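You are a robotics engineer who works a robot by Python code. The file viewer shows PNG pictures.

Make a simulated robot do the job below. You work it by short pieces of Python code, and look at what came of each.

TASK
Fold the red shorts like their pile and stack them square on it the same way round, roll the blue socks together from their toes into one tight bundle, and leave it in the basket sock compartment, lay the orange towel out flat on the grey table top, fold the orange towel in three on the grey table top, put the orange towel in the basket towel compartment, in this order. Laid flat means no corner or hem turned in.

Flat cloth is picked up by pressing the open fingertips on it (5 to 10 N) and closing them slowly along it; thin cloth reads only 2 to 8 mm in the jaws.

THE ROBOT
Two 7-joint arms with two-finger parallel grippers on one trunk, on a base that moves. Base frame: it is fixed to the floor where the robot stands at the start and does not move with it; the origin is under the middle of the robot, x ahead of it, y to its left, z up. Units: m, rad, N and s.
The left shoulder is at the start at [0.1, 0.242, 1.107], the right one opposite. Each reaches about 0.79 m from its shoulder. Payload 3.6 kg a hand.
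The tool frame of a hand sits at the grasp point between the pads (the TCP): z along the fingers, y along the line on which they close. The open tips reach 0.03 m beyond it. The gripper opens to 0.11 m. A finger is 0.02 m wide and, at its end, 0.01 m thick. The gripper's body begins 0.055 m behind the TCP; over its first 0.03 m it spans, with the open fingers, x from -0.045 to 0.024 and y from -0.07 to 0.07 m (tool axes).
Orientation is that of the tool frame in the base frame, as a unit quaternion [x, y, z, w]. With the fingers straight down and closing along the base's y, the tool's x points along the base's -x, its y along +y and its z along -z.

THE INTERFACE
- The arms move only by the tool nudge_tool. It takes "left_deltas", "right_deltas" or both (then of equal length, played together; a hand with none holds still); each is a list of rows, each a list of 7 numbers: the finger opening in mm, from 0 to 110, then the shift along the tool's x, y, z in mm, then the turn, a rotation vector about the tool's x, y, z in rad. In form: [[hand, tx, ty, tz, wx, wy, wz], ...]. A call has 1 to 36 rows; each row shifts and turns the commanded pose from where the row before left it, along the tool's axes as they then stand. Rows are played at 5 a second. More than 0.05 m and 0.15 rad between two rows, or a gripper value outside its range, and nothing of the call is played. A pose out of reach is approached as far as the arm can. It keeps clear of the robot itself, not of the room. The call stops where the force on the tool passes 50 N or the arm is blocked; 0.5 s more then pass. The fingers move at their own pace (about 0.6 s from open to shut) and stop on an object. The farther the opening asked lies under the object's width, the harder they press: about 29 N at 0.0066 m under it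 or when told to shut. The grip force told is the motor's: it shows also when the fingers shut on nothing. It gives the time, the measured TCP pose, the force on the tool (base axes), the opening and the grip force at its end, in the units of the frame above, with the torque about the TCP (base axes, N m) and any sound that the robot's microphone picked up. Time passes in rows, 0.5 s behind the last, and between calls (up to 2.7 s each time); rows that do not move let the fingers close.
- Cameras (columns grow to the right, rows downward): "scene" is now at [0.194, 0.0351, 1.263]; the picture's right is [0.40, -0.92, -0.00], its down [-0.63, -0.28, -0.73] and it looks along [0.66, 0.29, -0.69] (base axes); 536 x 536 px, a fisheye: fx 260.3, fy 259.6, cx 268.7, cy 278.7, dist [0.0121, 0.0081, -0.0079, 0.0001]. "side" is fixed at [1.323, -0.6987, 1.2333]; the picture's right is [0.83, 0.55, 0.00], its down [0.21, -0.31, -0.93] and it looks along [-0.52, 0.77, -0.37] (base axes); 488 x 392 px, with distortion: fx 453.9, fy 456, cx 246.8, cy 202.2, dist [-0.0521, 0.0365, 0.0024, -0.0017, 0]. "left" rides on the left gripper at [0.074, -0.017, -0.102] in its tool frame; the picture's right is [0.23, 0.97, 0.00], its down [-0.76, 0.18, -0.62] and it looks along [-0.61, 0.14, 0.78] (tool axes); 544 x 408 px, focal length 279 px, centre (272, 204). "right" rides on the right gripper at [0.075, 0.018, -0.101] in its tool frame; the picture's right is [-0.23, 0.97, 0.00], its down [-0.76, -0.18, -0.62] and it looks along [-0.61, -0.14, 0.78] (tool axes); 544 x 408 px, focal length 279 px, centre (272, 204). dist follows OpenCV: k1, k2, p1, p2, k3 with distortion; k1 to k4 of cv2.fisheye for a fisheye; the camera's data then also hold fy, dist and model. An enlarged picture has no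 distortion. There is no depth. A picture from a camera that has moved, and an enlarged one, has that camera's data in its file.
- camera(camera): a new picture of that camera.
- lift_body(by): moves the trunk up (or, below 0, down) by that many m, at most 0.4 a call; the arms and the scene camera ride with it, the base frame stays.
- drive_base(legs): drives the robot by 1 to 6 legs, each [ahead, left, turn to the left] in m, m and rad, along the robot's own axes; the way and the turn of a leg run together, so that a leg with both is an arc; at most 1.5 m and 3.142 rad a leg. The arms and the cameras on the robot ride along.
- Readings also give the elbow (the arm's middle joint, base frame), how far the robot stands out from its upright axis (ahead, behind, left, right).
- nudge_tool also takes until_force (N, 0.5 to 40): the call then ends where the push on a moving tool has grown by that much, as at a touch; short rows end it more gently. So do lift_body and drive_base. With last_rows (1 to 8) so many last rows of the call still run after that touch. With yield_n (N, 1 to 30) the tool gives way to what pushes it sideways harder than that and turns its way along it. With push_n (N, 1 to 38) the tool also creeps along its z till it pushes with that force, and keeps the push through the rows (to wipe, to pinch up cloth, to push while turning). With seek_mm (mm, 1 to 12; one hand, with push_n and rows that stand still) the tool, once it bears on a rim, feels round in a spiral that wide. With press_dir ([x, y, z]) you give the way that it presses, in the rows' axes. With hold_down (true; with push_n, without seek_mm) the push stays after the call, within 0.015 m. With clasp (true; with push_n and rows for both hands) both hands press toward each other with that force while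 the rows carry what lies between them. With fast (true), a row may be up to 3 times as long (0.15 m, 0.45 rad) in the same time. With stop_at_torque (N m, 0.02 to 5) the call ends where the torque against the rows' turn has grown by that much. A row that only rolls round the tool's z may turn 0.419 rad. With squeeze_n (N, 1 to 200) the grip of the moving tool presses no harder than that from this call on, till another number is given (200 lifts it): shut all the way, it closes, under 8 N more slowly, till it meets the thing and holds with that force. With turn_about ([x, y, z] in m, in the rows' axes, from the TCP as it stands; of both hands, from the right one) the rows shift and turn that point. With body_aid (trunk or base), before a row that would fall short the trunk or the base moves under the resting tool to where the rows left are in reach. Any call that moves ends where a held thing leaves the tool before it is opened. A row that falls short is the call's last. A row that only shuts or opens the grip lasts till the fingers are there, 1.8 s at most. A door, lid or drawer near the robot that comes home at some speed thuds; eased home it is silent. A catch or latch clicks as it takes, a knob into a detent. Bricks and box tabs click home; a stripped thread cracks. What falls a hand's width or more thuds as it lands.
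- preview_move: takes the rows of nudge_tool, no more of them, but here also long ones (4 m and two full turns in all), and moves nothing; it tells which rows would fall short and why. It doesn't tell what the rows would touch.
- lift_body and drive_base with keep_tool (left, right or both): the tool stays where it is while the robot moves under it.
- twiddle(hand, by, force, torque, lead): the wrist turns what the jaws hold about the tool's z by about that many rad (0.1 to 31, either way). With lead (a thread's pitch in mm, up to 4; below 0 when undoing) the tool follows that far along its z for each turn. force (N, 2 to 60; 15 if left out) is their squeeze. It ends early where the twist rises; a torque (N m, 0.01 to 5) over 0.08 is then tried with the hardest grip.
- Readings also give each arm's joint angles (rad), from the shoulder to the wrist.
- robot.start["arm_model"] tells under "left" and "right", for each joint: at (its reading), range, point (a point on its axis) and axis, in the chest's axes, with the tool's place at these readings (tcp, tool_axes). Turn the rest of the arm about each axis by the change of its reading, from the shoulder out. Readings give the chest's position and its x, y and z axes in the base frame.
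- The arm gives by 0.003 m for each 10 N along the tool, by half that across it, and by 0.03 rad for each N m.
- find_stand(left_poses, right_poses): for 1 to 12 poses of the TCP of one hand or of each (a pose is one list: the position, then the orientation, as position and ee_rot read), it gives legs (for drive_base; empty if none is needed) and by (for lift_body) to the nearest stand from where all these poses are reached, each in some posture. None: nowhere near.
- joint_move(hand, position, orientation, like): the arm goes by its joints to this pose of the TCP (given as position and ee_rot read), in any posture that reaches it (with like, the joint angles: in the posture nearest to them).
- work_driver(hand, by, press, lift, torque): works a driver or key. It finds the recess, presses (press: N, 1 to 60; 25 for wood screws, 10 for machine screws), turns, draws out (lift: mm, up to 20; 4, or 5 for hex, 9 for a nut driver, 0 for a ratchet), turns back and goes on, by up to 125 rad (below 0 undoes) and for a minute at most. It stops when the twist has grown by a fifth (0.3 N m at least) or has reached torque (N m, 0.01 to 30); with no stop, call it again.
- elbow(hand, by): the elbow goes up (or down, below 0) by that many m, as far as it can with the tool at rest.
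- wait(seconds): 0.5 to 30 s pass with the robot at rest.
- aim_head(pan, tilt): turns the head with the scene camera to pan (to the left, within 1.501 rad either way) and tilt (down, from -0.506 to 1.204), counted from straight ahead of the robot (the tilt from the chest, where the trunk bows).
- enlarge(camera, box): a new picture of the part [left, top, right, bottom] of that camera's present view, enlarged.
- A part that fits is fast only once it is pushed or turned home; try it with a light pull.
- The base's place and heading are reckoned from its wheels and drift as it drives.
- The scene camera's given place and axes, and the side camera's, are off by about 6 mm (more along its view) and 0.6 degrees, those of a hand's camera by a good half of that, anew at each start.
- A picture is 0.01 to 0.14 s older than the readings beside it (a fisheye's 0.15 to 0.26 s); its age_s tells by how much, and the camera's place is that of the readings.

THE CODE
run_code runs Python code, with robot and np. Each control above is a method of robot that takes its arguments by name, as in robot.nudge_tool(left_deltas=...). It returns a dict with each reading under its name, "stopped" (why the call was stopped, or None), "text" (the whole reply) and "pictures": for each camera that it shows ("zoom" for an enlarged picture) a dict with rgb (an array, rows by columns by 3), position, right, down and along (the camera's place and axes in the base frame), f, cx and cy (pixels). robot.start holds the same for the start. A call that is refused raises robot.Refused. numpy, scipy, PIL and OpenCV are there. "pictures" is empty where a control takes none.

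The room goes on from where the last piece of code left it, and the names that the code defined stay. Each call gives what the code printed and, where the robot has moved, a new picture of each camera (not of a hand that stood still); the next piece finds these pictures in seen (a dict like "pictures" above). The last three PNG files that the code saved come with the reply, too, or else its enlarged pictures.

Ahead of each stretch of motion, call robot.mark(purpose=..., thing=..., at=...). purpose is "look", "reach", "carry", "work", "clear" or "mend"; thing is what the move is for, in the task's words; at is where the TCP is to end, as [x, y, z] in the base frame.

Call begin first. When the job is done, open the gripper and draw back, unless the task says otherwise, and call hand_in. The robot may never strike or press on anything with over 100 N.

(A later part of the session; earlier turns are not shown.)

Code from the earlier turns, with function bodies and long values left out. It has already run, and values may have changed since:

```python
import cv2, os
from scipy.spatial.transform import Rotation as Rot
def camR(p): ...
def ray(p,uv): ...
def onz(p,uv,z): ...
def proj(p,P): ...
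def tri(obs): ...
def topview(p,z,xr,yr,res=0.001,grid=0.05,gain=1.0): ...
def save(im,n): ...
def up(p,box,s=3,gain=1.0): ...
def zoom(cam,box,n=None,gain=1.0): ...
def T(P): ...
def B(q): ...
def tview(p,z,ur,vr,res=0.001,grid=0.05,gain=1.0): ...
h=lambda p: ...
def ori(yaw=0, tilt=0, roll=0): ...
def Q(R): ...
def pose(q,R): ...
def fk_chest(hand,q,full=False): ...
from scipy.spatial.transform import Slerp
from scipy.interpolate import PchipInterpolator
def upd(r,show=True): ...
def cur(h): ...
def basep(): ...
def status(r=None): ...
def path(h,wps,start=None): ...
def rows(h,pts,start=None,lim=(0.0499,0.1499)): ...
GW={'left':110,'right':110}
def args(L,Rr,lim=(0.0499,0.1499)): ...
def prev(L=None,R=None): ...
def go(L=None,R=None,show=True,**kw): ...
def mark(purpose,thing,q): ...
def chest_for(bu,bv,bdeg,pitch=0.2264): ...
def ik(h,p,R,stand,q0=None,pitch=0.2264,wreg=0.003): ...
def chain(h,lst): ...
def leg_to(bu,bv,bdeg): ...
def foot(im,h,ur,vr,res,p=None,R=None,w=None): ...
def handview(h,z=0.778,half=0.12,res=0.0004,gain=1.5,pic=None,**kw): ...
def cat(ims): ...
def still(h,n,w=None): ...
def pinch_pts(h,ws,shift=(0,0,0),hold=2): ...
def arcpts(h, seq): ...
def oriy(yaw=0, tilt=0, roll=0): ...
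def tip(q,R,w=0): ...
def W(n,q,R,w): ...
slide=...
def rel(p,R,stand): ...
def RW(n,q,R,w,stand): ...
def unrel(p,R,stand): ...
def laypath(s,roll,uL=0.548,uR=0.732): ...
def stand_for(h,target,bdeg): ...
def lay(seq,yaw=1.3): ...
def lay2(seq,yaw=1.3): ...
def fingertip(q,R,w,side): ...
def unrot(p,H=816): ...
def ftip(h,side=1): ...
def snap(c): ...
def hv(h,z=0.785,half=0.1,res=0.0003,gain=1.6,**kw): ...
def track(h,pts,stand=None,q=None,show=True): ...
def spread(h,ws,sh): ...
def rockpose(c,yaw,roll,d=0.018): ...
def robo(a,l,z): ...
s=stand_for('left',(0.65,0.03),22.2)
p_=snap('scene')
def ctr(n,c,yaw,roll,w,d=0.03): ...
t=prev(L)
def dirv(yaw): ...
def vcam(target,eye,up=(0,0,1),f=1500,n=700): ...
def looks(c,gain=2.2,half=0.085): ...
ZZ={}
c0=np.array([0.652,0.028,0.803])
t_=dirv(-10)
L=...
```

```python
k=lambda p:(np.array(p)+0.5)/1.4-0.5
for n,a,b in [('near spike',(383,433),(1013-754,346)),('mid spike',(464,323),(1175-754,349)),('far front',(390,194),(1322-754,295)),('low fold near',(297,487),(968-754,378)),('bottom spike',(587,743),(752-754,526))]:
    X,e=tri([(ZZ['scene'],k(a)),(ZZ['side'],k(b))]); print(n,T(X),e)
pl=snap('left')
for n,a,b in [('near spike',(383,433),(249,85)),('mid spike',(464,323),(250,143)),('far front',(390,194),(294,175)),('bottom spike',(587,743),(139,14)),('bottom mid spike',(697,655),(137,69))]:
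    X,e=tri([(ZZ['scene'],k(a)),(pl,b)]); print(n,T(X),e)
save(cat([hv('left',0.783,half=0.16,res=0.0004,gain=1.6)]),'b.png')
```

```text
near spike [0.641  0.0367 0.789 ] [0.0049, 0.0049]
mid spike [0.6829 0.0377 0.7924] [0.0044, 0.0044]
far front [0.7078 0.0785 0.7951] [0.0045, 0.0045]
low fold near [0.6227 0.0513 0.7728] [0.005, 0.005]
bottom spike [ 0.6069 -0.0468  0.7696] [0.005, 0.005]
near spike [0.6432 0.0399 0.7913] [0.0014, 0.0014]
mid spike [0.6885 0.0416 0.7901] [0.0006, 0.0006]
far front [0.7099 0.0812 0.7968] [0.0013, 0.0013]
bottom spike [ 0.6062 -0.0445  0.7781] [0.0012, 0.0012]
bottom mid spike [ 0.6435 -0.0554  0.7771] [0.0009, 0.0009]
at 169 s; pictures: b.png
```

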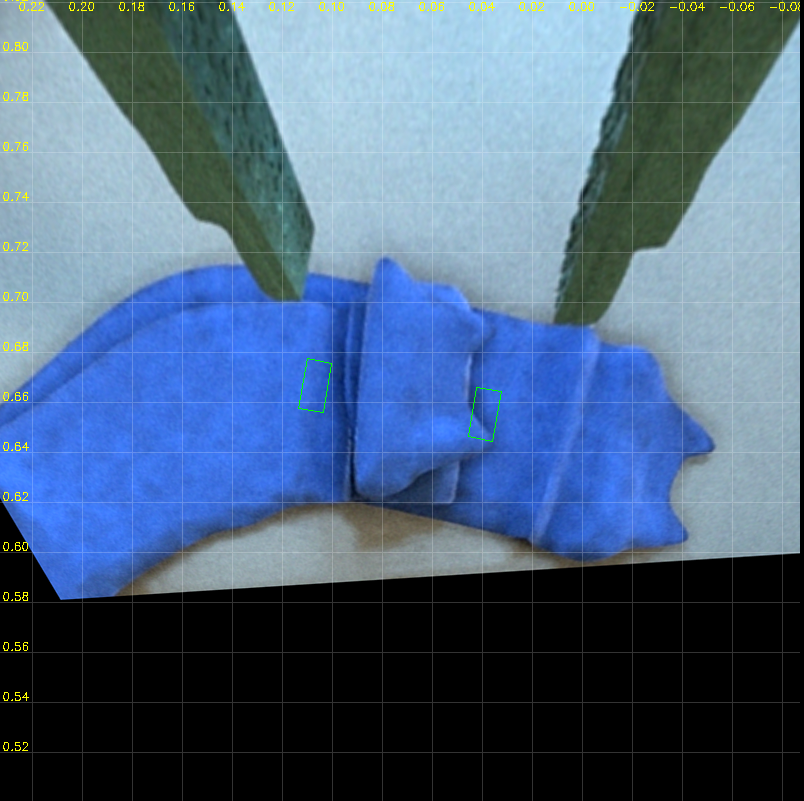

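```python
RL=oriy(-8,0,-35); RR=oriy(-18,0,25)
L=path('left',[W(6,(0.663,0.148,0.84),RL,0),W(6,(0.662,0.15,0.795),RL,0)])
R=path('right',[W(8,(0.662,0.0,0.87),oriy(-14,0,20),0),W(4,(0.663,0.057,0.81),RR,0)])
t=prev(L,R)
if 'short' not in t:
    mark('mend','blue socks',R[-1][0]); r=go(L,R)
    p,R_=cur('left'); r=go([(p-[0,0,0.003*(i+1)],R_,0) for i in range(6)],until_force=4)
    save(cat([hv('right',0.794,half=0.1,res=0.0003,gain=2.0)]),'b.png')
    save(looks((0.655,0.05,0.80)),'a.png')
```

```text
PREVIEW: every row is in reach
Traceback (most recent call last):
  File "code80", line 7, in <module>
    mark('mend','blue socks',R[-1][0]); r=go(L,R)
                                          ~~^^^^^
  File "code9", line 51, in go
    r=robot.nudge_tool(**args(L,R,(0.1499,0.449) if kw.get('fast') else (0.0499,0.1499)),**kw)
                         ~~~~^^^^^^^^^^^^^^^^^^^^^^^^^^^^^^^^^^^^^^^^^^^^^^^^^^^^^^^^^^^
  File "code9", line 46, in args
    if Rr is not None: a['right_deltas']=rows('right',Rr,lim=lim)
                                         ~~~~^^^^^^^^^^^^^^^^^^^^
  File "code9", line 39, in rows
    if lim: assert np.linalg.norm(d)<lim[0] and (np.linalg.norm(rv)<lim[1] or roll),('row too long',h,len(out),np.linalg.norm(d),np.linalg.norm(rv))
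                   ^^^^^^^^^^^^^^^^^^^^^^^^^^^^^^^^^^^^^^^^^^^^^^^^^^^^^^^^^^^^^^^^
AssertionError: ('row too long', 'right', 3, np.float64(0.05590489370126807), np.float64(0.0591738794106116))
at 169 s; pictures: scene, side
```

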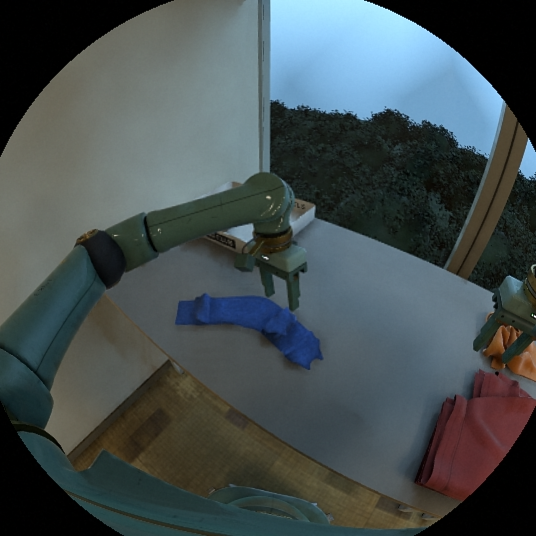

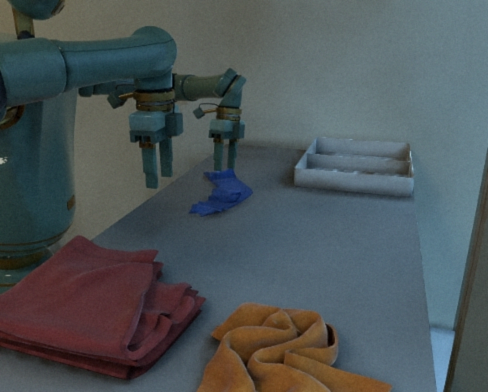

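```python
L=path('left',[W(8,(0.663,0.148,0.84),RL,0),W(6,(0.662,0.15,0.793),RL,0)])
R=path('right',[W(10,(0.662,0.0,0.87),oriy(-14,0,20),0),W(4,(0.663,0.057,0.81),RR,0)])
mark('mend','blue socks',R[-1][0]); r=go(L,R)
p,R_=cur('left'); r=go([(p-[0,0,0.003*(i+1)],R_,0) for i in range(6)],until_force=4)
save(cat([hv('right',0.794,half=0.1,res=0.0003,gain=2.0)]),'b.png')
save(looks((0.655,0.05,0.80)),'a.png')
```

```text
> left joints allow a turn about the tool's z of: [4.014, -2.793]
  > right joints allow a turn about the tool's z of: [4.712, -1.92]
left p [0.6647 0.166  0.8227] z [-0.09 -0.57 -0.82] y [ 0.12  0.81 -0.57] w 0.0000 gf 20.5 F [ 0.1 -0.3 -0.2] q [ 1.38  0.46 -1.14  0.94  2.39 -1.97  0.52] elb [0.39 0.25 1.  ]
right p [0.6587 0.0448 0.8415] z [ 0.13  0.4  -0.91] y [0.28 0.86 0.42] w 0.0000 gf 22.8 F [ 0.2  0.1 -0.1] q [ 1.66  0.19 -1.7   1.56 -2.29  1.23 -1.31] elb [ 0.66 -0.32  1.06]
t 172.1 base [ 0.1789 -0.218  22.1323] chest [ 0.2572 -0.1852  1.1131]
STOPPED: stopped in row 6 (left hand): the force on the tool changed by as much as was asked; the commanded pose now lies on the row's line, as far along as the tool got
  > left joints allow a turn about the tool's z of: [3.84, -2.793]
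  > stopped in row 6 (left hand): the force on the tool changed by as much as was asked; the commanded pose now lies on the row's line, as far along as the tool got
left p [0.6645 0.1661 0.8117] z [-0.09 -0.57 -0.82] y [ 0.12  0.81 -0.57] w 0.0000 gf 20.5 F [-0.   0.3  1.6] q [ 1.36  0.45 -1.14  0.92  2.37 -1.96  0.49] elb [0.39 0.25 1.  ]
right p [0.6589 0.0451 0.8419] z [ 0.13  0.4  -0.91] y [0.28 0.86 0.42] w 0.0000 gf 23.0 F [ 0.2 -0.1  0. ] q [ 1.66  0.19 -1.7   1.56 -2.28  1.23 -1.31] elb [ 0.66 -0.32  1.06]
t 173.9 base [ 0.1789 -0.218  22.1323] chest [ 0.2572 -0.1854  1.1131]
at 174 s; pictures: scene, right, left, side, b.png, a.png
```

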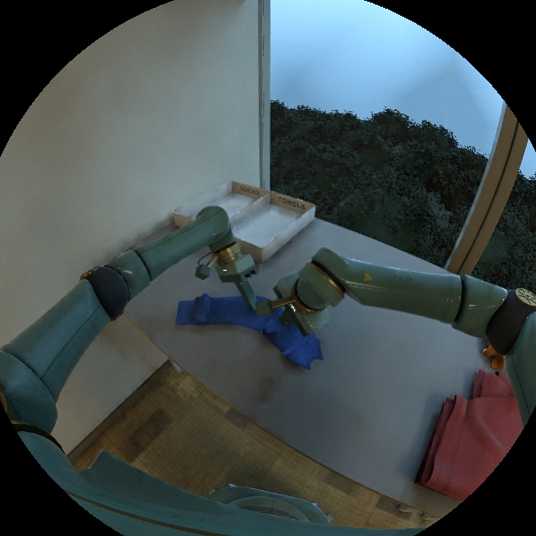

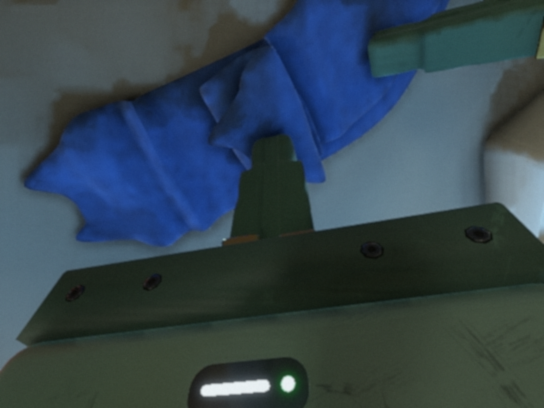

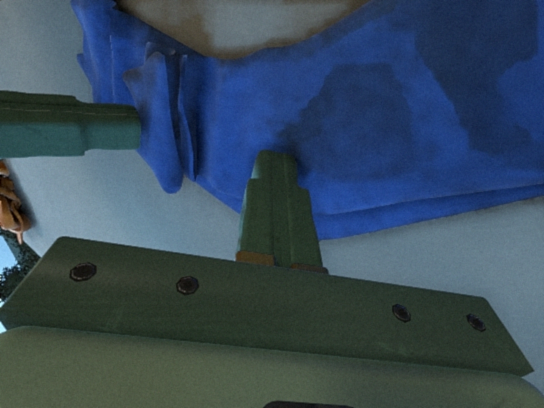

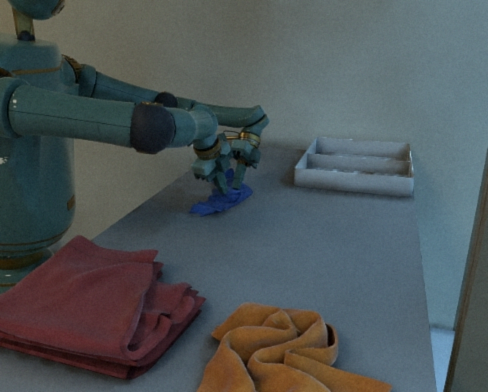

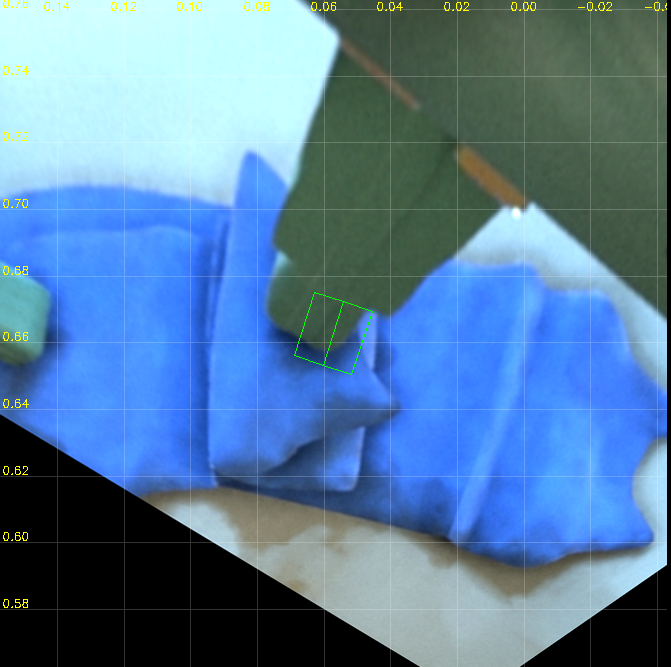

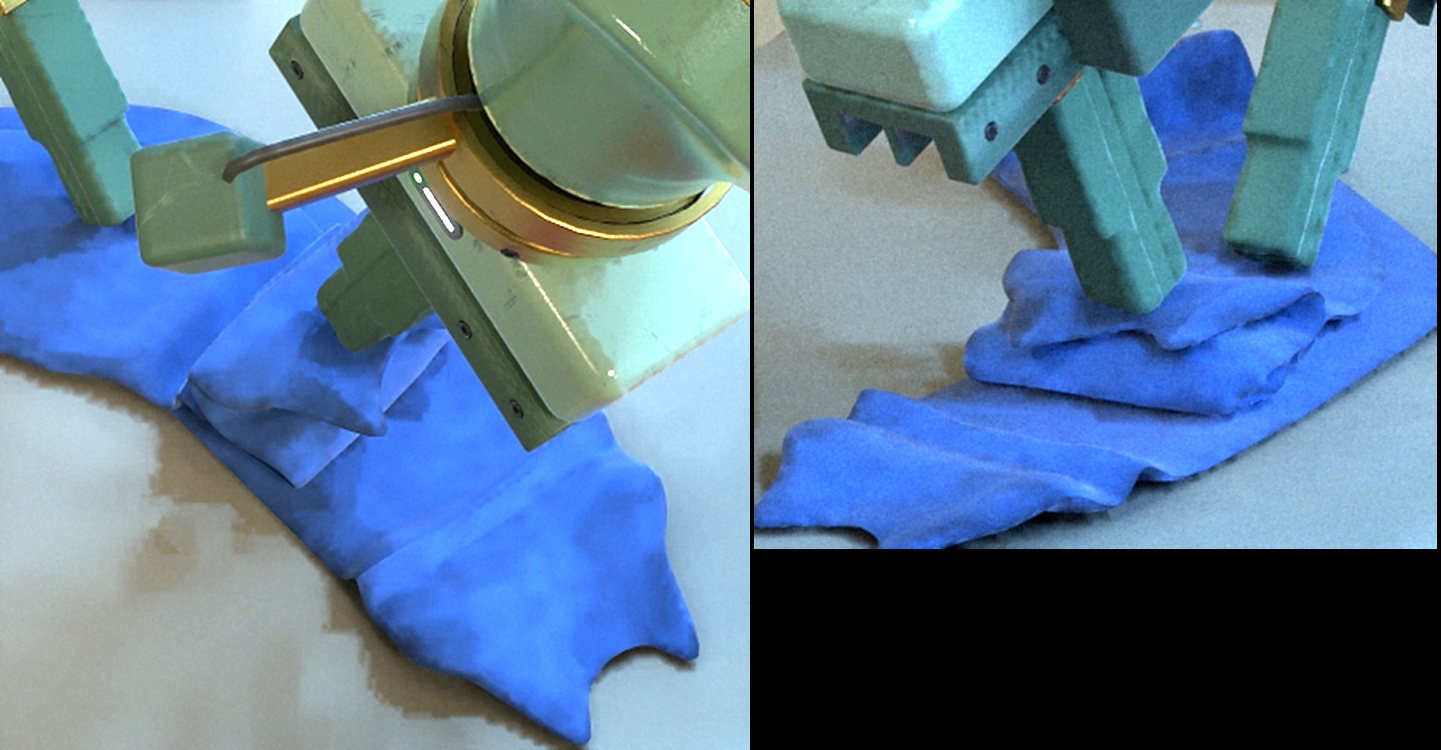

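```python
def down(h): return [float(x) for x in cur(h)[1].T@np.array([0,0,-1.])]
r=go(still('left',4),push_n=7,press_dir=down('left'),hold_down=True,show=False)
R=path('right',[W(3,(0.663,0.066,0.793),RR,0)]); r=go(None,R,show=False)
r=go(None,still('right',4),push_n=2.5,press_dir=down('right'))
d=np.array([-0.036,-0.088,0])
r=go(None,slide('right',d*0.5,6),push_n=2.5,press_dir=down('right'))
save(cat([hv('right',0.786,half=0.1,res=0.0003,gain=2.0)]),'b.png')
save(looks((0.65,0.03,0.80)),'a.png')
```

```text
> right joints allow a turn about the tool's z of: [4.712, -1.92]
left p [0.6646 0.1662 0.8109] z [-0.08 -0.57 -0.82] y [ 0.12  0.81 -0.57] w 0.0000 gf 20.9 F [0.4 0.8 5.9] q [ 1.36  0.44 -1.13  0.91  2.36 -1.96  0.49] elb [0.39 0.25 1.  ]
right p [0.6595 0.0537 0.8229] z [ 0.13  0.4  -0.91] y [0.28 0.86 0.42] w 0.0000 gf 22.3 F [-0.4 -0.4  2.2] q [ 1.62  0.16 -1.71  1.5  -2.3   1.19 -1.31] elb [ 0.66 -0.31  1.05]
t 176.7 base [ 0.1789 -0.218  22.1323] chest [ 0.2568 -0.1856  1.1132]
  > right joints allow a turn about the tool's z of: [4.712, -2.443]
left p [0.6647 0.1663 0.8109] z [-0.08 -0.57 -0.82] y [ 0.12  0.81 -0.57] w 0.0000 gf 20.2 F [0.3 0.5 6.2] q [ 1.36  0.44 -1.13  0.91  2.37 -1.96  0.49] elb [0.39 0.25 1.  ]
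right p [0.6414 0.0098 0.8187] z [ 0.13  0.4  -0.91] y [0.28 0.86 0.42] w 0.0000 gf 22.7 F [ 0.4 -0.   0. ] q [ 1.62  0.29 -1.74  1.72 -2.39  1.21 -1.2 ] elb [ 0.67 -0.35  1.05]
t 178.4 base [ 0.1789 -0.218  22.1323] chest [ 0.2569 -0.1854  1.1131]
at 178 s; pictures: scene, right, side, b.png, a.png
```

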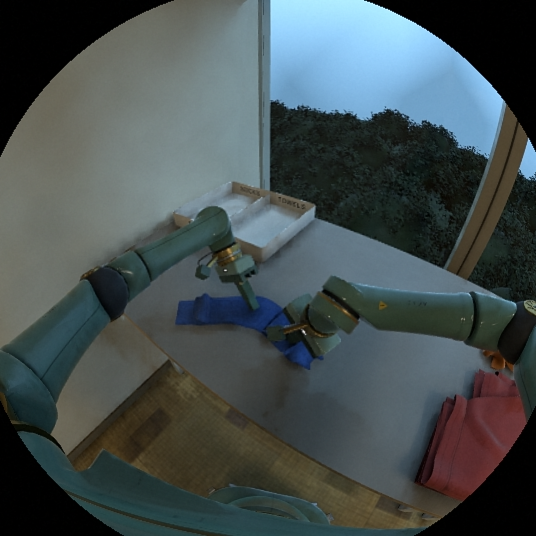

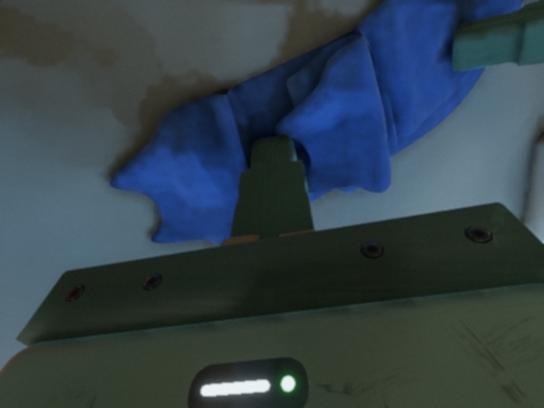

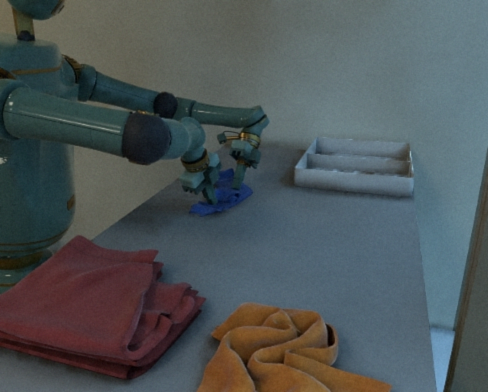

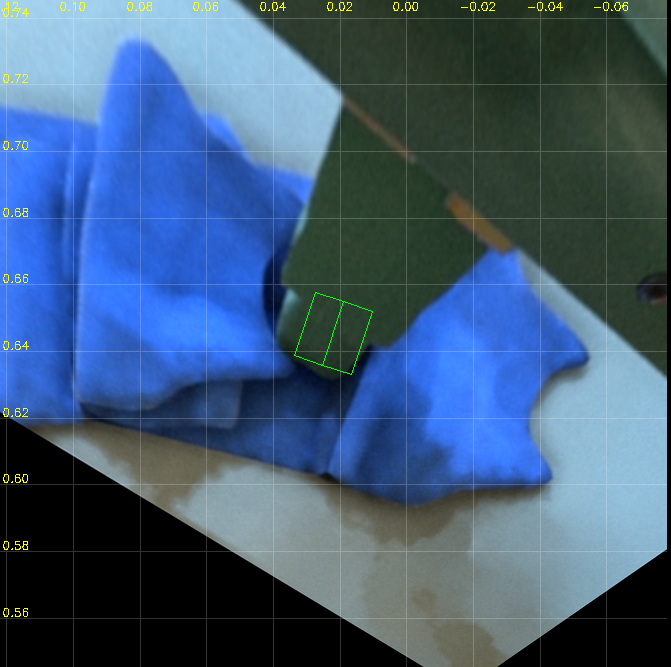

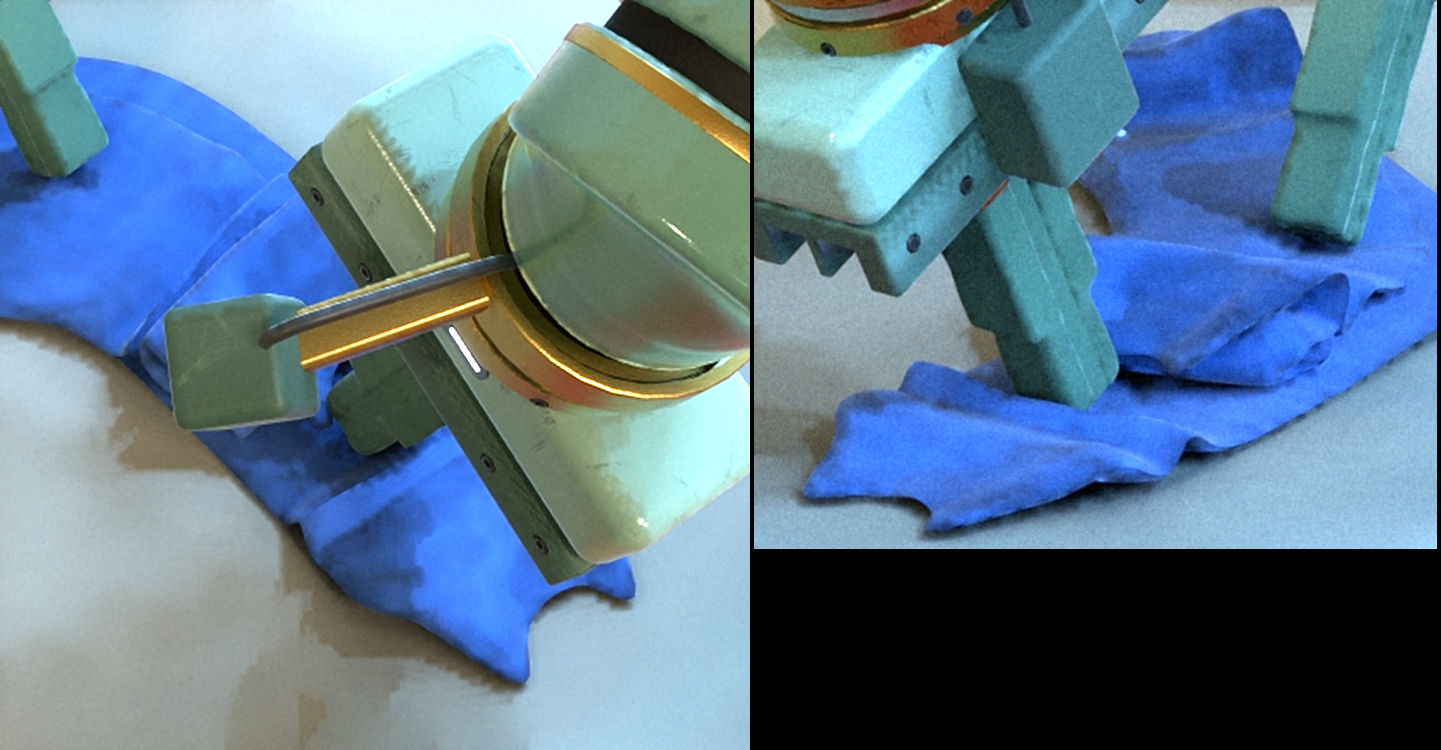

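```python
p,R_=cur('right'); pl,Rl=cur('left')
R=path('right',[(3,p+[0,-0.03,0.05],None,20),(9,robo(0.42,-0.30,1.0),ori(5),55)])
L=path('left',[(3,pl+[0,0,0.04],None,20),W(6,(0.668,0.085,0.835),oriy(-8,0,-4),42),W(3,(0.668,0.078,0.82),oriy(-8,0,0),42)])
t=prev(L,R)
if 'short' not in t:
    mark('mend','blue socks',L[-1][0]); r=go(L,R)
    save(cat([hv('left',0.793,half=0.1,res=0.0003,gain=2.0)]),'b.png')
    save(looks((0.655,0.05,0.80)),'a.png')
```

```text
PREVIEW: every row is in reach
Traceback (most recent call last):
  File "code83", line 7, in <module>
    mark('mend','blue socks',L[-1][0]); r=go(L,R)
                                          ~~^^^^^
  File "code9", line 51, in go
    r=robot.nudge_tool(**args(L,R,(0.1499,0.449) if kw.get('fast') else (0.0499,0.1499)),**kw)
                         ~~~~^^^^^^^^^^^^^^^^^^^^^^^^^^^^^^^^^^^^^^^^^^^^^^^^^^^^^^^^^^^
  File "code9", line 46, in args
    if Rr is not None: a['right_deltas']=rows('right',Rr,lim=lim)
                                         ~~~~^^^^^^^^^^^^^^^^^^^^
  File "code9", line 39, in rows
    if lim: assert np.linalg.norm(d)<lim[0] and (np.linalg.norm(rv)<lim[1] or roll),('row too long',h,len(out),np.linalg.norm(d),np.linalg.norm(rv))
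                   ^^^^^^^^^^^^^^^^^^^^^^^^^^^^^^^^^^^^^^^^^^^^^^^^^^^^^^^^^^^^^^^^
AssertionError: ('row too long', 'right', 6, np.float64(0.05267023466485702), np.float64(0.06597447760259913))
at 178 s; pictures: scene, side
```

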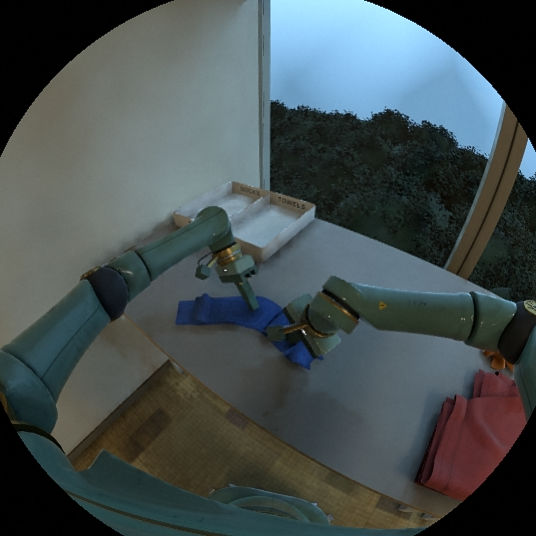

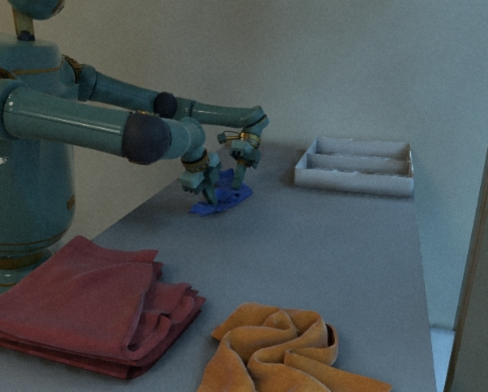

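```python
def resample(h,P_,n):
    p0,R0=cur(h); pts=[(p0,R0,GW[h])]+list(P_); m=len(pts)-1; t=np.linspace(0,m,n+1)[1:]
    Pp=PchipInterpolator(np.arange(m+1),np.array([q[0] for q in pts]))(t)
    Rr_=Slerp(np.arange(m+1),Rot.from_matrix(np.array([q[1] for q in pts])))(t).as_matrix(); Ww=np.interp(t,np.arange(m+1),[q[2] for q in pts])
    return [(Pp[i],Rr_[i],Ww[i]) for i in range(n)]
def fit(L,R,lim=(0.0499,0.1499)):
    n=len(L if L is not None else R); L2,R2=L,R
    while True:
        try: args(L2,R2,lim); return L2,R2
        except AssertionError:
            n+=1; assert n<=36,'too many rows'
            L2=None if L is None else resample('left',L,n); R2=None if R is None else resample('right',R,n)
def go(L=None,R=None,show=True,**kw):
    lim=(0.1499,0.449) if kw.get('fast') else (0.0499,0.1499)
    L,R=fit(L,R,lim)
    r=robot.nudge_tool(**args(L,R,lim),**kw)
    if L is not None: GW['left']=L[-1][2]
    if R is not None: GW['right']=R[-1][2]
    if r.get('stopped') and not show: print('STOPPED',r['stopped'])
    return upd(r,show)
mark('mend','blue socks',L[-1][0]); r=go(L,R)
save(cat([hv('left',0.793,half=0.1,res=0.0003,gain=2.0)]),'b.png')
save(looks((0.655,0.05,0.80)),'a.png')
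```

```text
> left joints allow a turn about the tool's z of: [4.363, -1.92]
  > right joints allow a turn about the tool's z of: [6.109, -0.524]
left p [0.6681 0.077  0.8471] z [ 0.  0. -1.] y [0.14 0.99 0.  ] w 0.0422 gf 0.0 F [-0.2  0.4  0.3] q [ 1.55  0.37 -1.43  1.44  1.96 -1.94  1.16] elb [0.42 0.23 1.04]
right p [ 0.6801 -0.337   1.0006] z [ 0. -0. -1.] y [-0.09  1.   -0.  ] w 0.0554 gf 0.0 F [0.2 0.  0. ] q [ 2.31  1.18 -1.87  2.18 -1.96  1.97 -2.52] elb [ 0.59 -0.61  1.17]
t 181.5 base [ 0.1789 -0.2181 22.1323] chest [ 0.2573 -0.1856  1.1131]
at 181 s; pictures: scene, right, left, side, b.png, a.png
```

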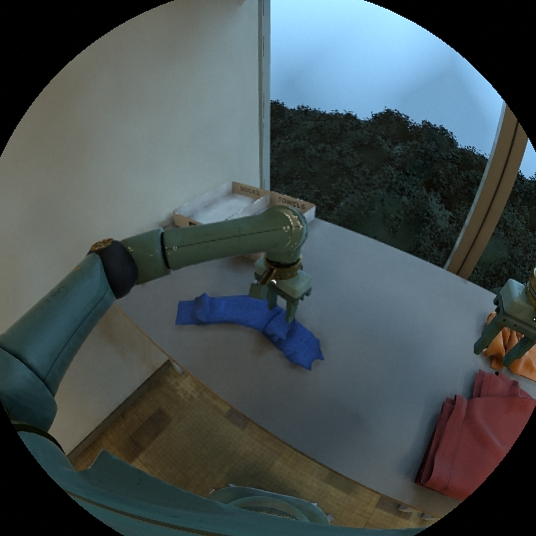

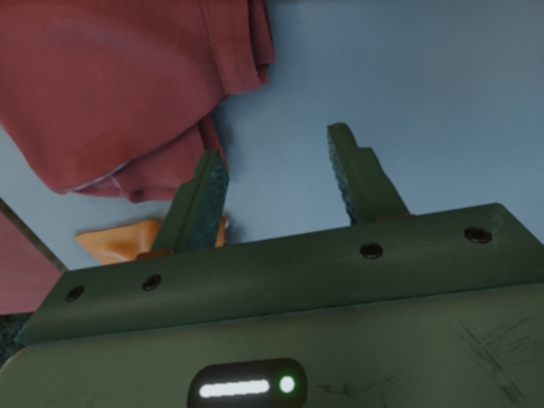

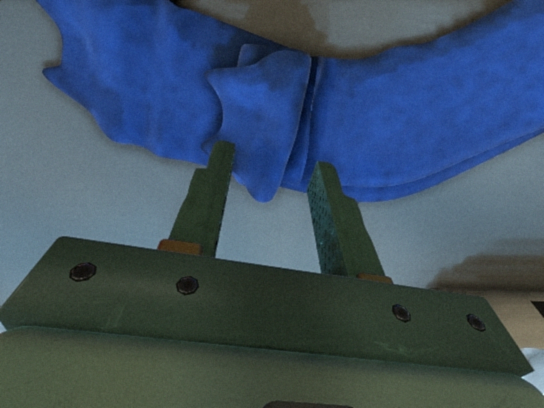

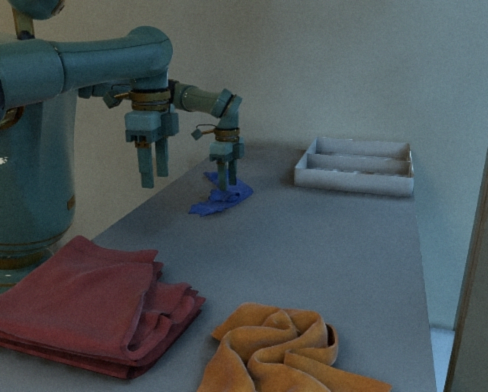

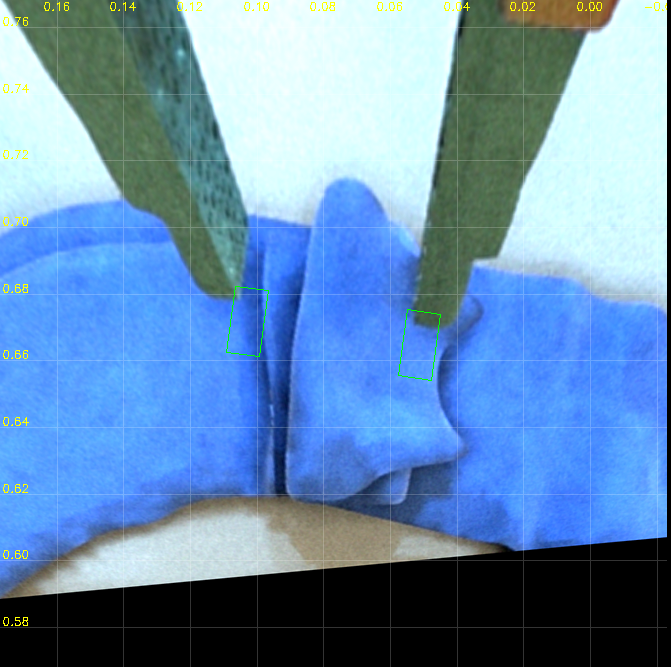

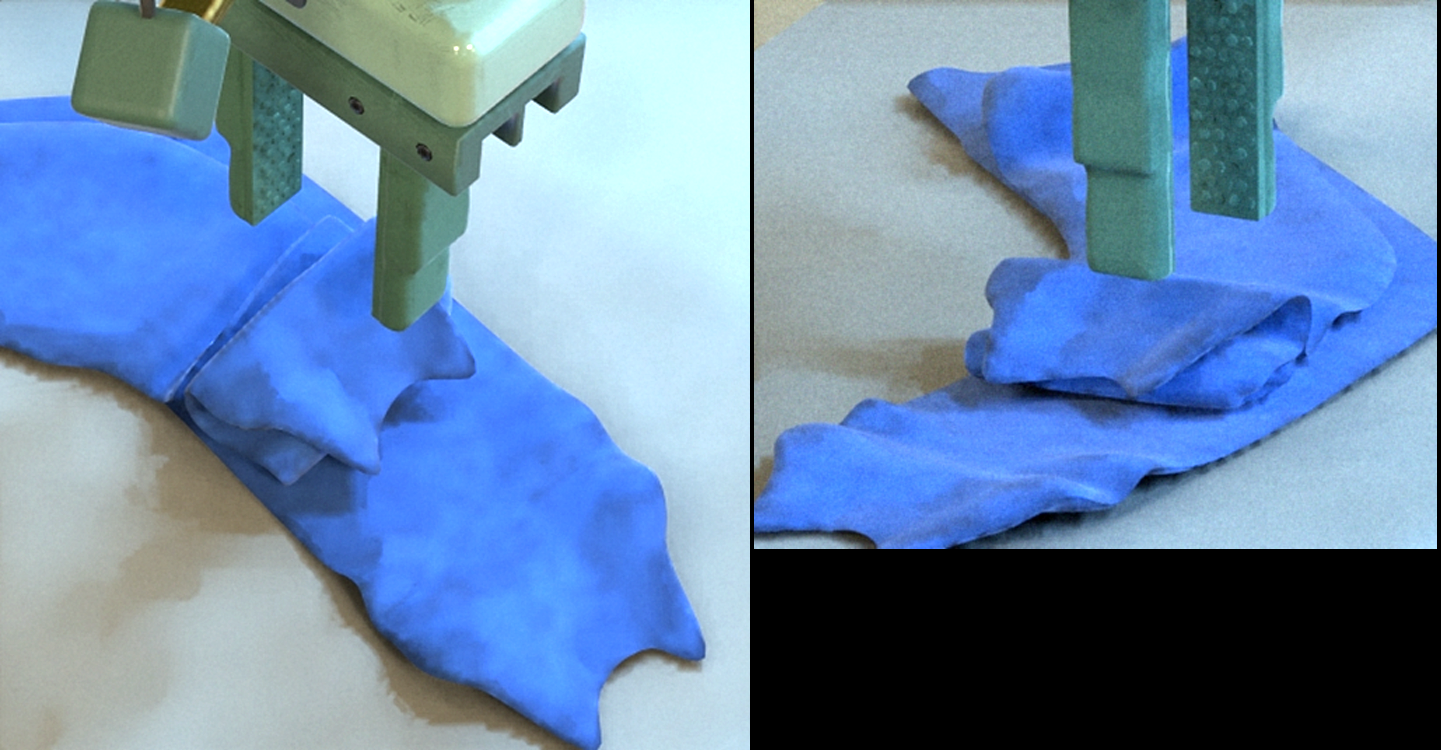

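```python
Rl=oriy(-6,0,0)
r=go(path('left',[W(3,(0.660,0.076,0.7905),Rl,42)]))
r=go(pinch_pts('left',[35,28,21,14,0],-0.014*dirv(-6),hold=1))
L=path('left',[W(3,(0.657,0.05,0.812),oriy(-9,0,0),0),W(4,(0.646,0.012,0.812),oriy(-14,0,0),0)])
r=go(L)
save(looks((0.65,0.02,0.80)),'a.png')
zoom('left',[150,20,400,208],'b.png',2.0)
```

```text
> left joints allow a turn about the tool's z of: [4.363, -1.92]
left p [0.6603 0.0772 0.8206] z [-0.  0. -1.] y [0.11 0.99 0.  ] w 0.0422 gf 0.1 F [-0.1  0.1  0.3] q [ 1.49  0.38 -1.44  1.46  1.9  -1.89  1.17] elb [0.42 0.24 1.02]
right p [ 0.6807 -0.337   1.0014] z [ 0. -0. -1.] y [-0.09  1.   -0.  ] w 0.0554 gf 0.1 F [0.1 0.1 0.2] q [ 2.31  1.18 -1.87  2.17 -1.96  1.97 -2.52] elb [ 0.59 -0.61  1.17]
t 182.5 base [ 0.1789 -0.218  22.1323] chest [ 0.2573 -0.1854  1.1131]
  > left joints allow a turn about the tool's z of: [4.363, -1.92]
left p [0.6586 0.0627 0.8211] z [-0.  0. -1.] y [0.1  0.99 0.  ] w 0.0065 gf 10.0 F [-0.2  0.6  0.6] q [ 1.5   0.36 -1.46  1.47  1.9  -1.89  1.22] elb [0.42 0.23 1.02]
right p [ 0.6808 -0.3372  1.0013] z [ 0. -0. -1.] y [-0.09  1.   -0.  ] w 0.0554 gf 0.0 F [ 0.2 -0.4  0.2] q [ 2.31  1.18 -1.87  2.17 -1.96  1.97 -2.52] elb [ 0.59 -0.61  1.17]
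t 183.7 base [ 0.1789 -0.218  22.1323] chest [ 0.2573 -0.1856  1.1131]
  > left joints allow a turn about the tool's z of: [4.538, -2.443]
left p [0.6462 0.0123 0.842 ] z [ 0. -0. -1.] y [ 0.24  0.97 -0.  ] w 0.0065 gf 9.5 F [-0.2  0.5 -0.1] q [ 1.54  0.29 -1.48  1.56  1.95 -1.93  1.25] elb [0.44 0.21 1.04]
right p [ 0.6807 -0.3371  1.0013] z [ 0. -0. -1.] y [-0.09  1.   -0.  ] w 0.0554 gf 0.0 F [ 0.3 -0.3  0.1] q [ 2.31  1.18 -1.87  2.17 -1.96  1.97 -2.52] elb [ 0.59 -0.61  1.17]
t 185.6 base [ 0.1789 -0.218  22.1323] chest [ 0.2573 -0.1855  1.1131]
at 186 s; pictures: scene, left, side, a.png, b.png
```

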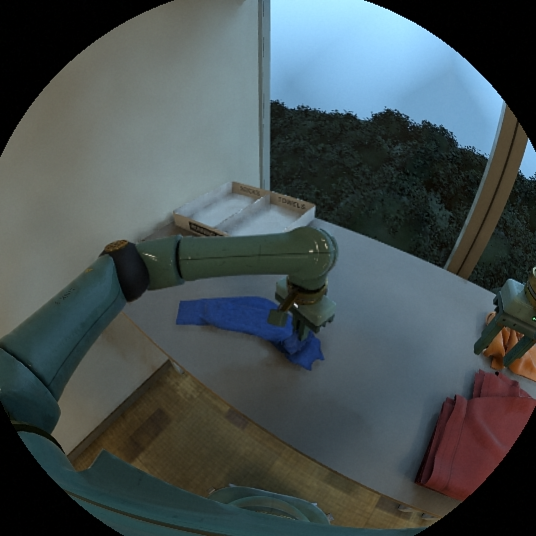

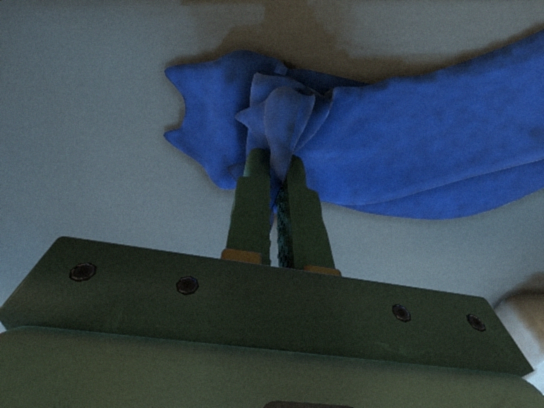

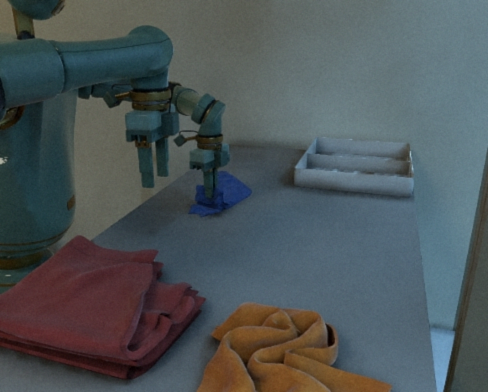

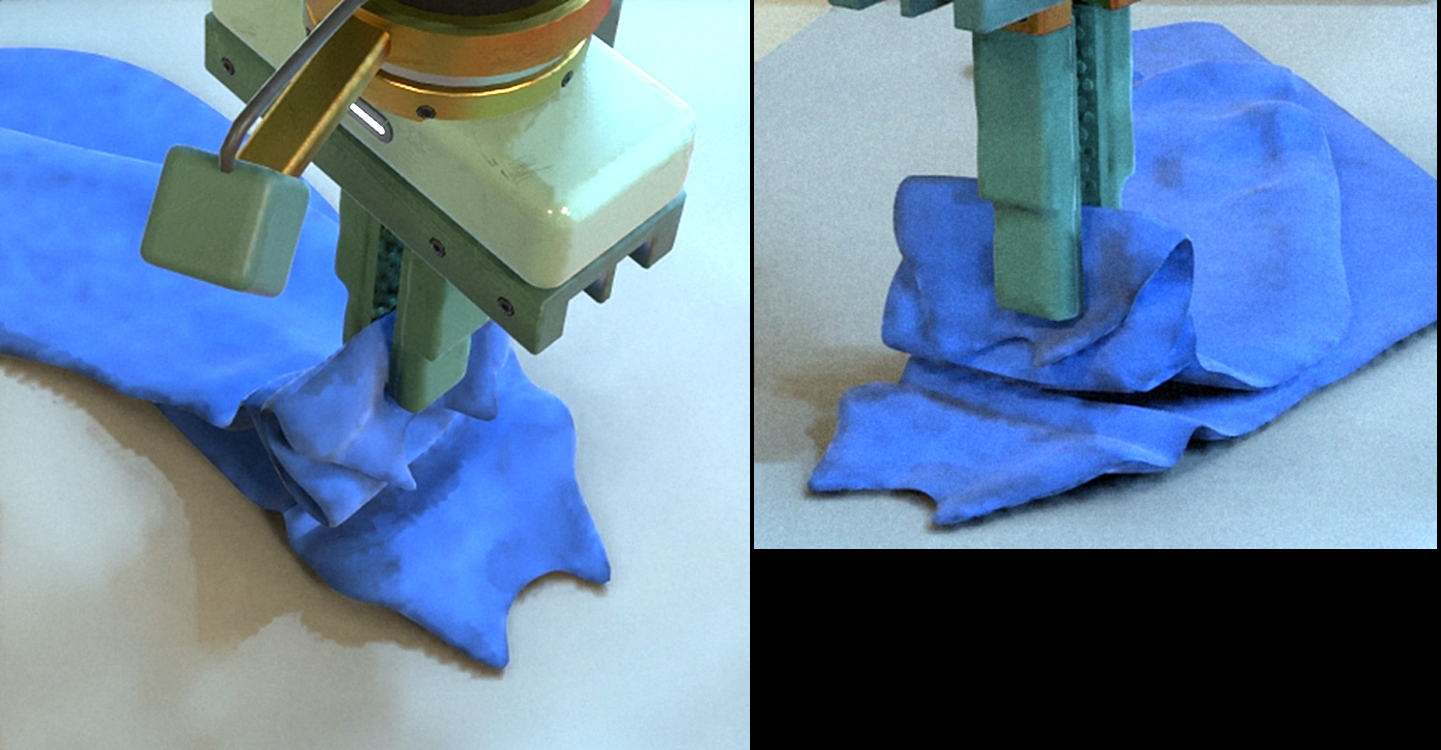

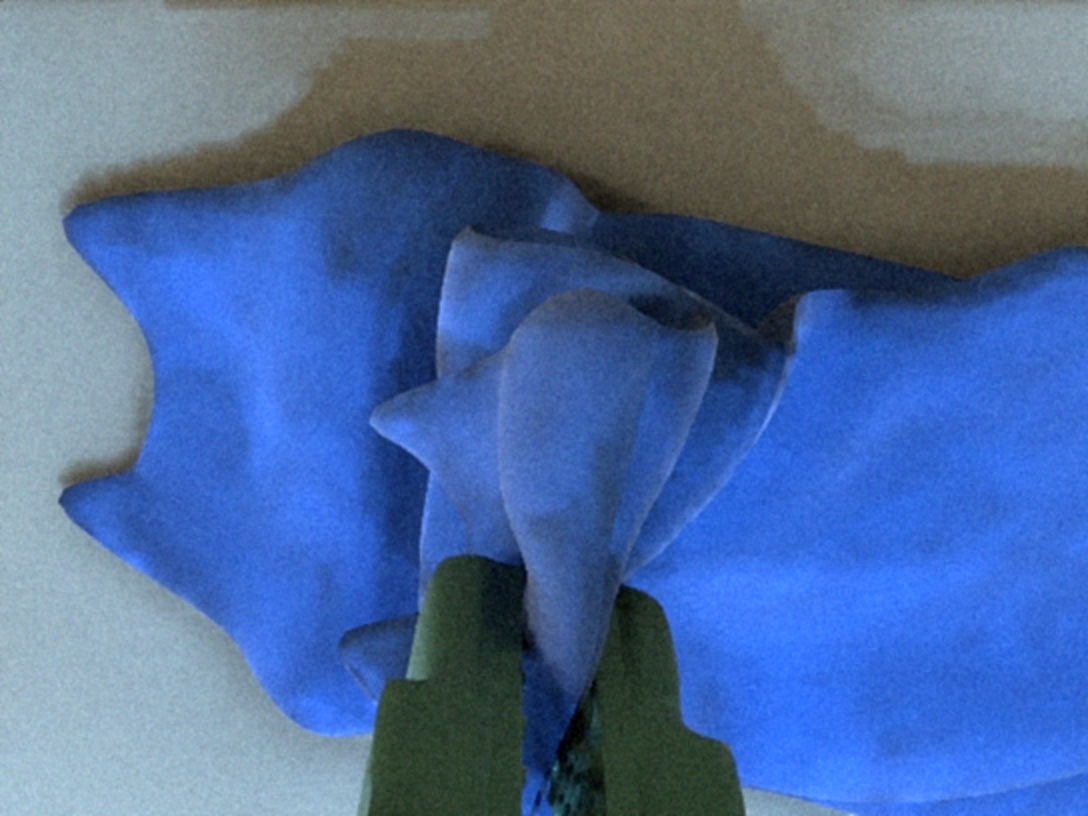

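```python
status()
looks((0.63,0.10,0.78))
hv('left',0.785,0.2,0.0005,1.0)
```

```text
left p [0.6462 0.0123 0.842 ] z [ 0. -0. -1.] y [ 0.24  0.97 -0.  ] w 0.0065 gf 9.5 F [-0.2  0.5 -0.1] q [ 1.54  0.29 -1.48  1.56  1.95 -1.93  1.25] elb [0.44 0.21 1.04]
right p [ 0.6807 -0.3371  1.0013] z [ 0. -0. -1.] y [-0.09  1.   -0.  ] w 0.0554 gf 0.0 F [ 0.3 -0.3  0.1] q [ 2.31  1.18 -1.87  2.17 -1.96  1.97 -2.52] elb [ 0.59 -0.61  1.17]
t 185.6 base [ 0.1789 -0.218  22.1323] chest [ 0.2573 -0.1855  1.1131]
at 186 s; pictures: 331_zoom.png, 333_zoom.png
```

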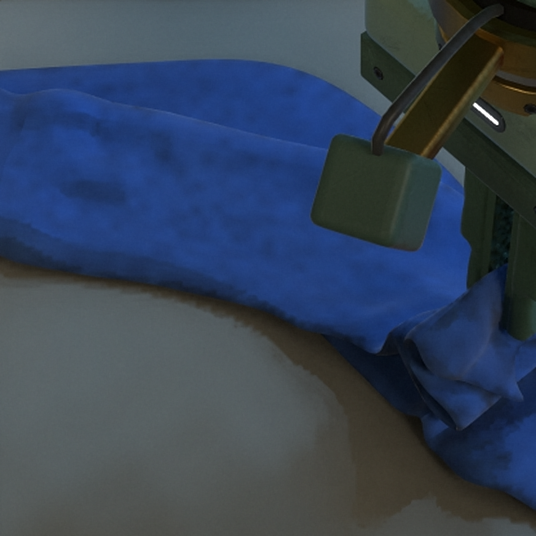

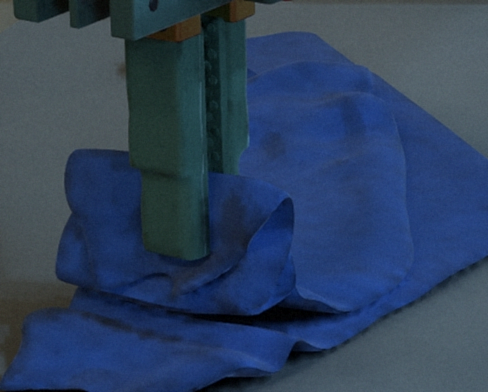

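```python
a=looks((0.63,0.02,0.79),gain=2.0,half=0.11); save(a,'a.png')
ps=snap('scene'); pd=snap('side'); pl=snap('left')
save(cat([np.clip(ps['rgb']*1.6,0,255).astype(np.uint8),np.clip(pd['rgb']*1.6,0,255).astype(np.uint8)]),'b.png')
save(np.clip(cv2.resize(pl['rgb'],None,fx=2,fy=2,interpolation=cv2.INTER_CUBIC)*1.6,0,255).astype(np.uint8),'c.png')
```

```text
at 186 s; pictures: a.png, b.png, c.png
```

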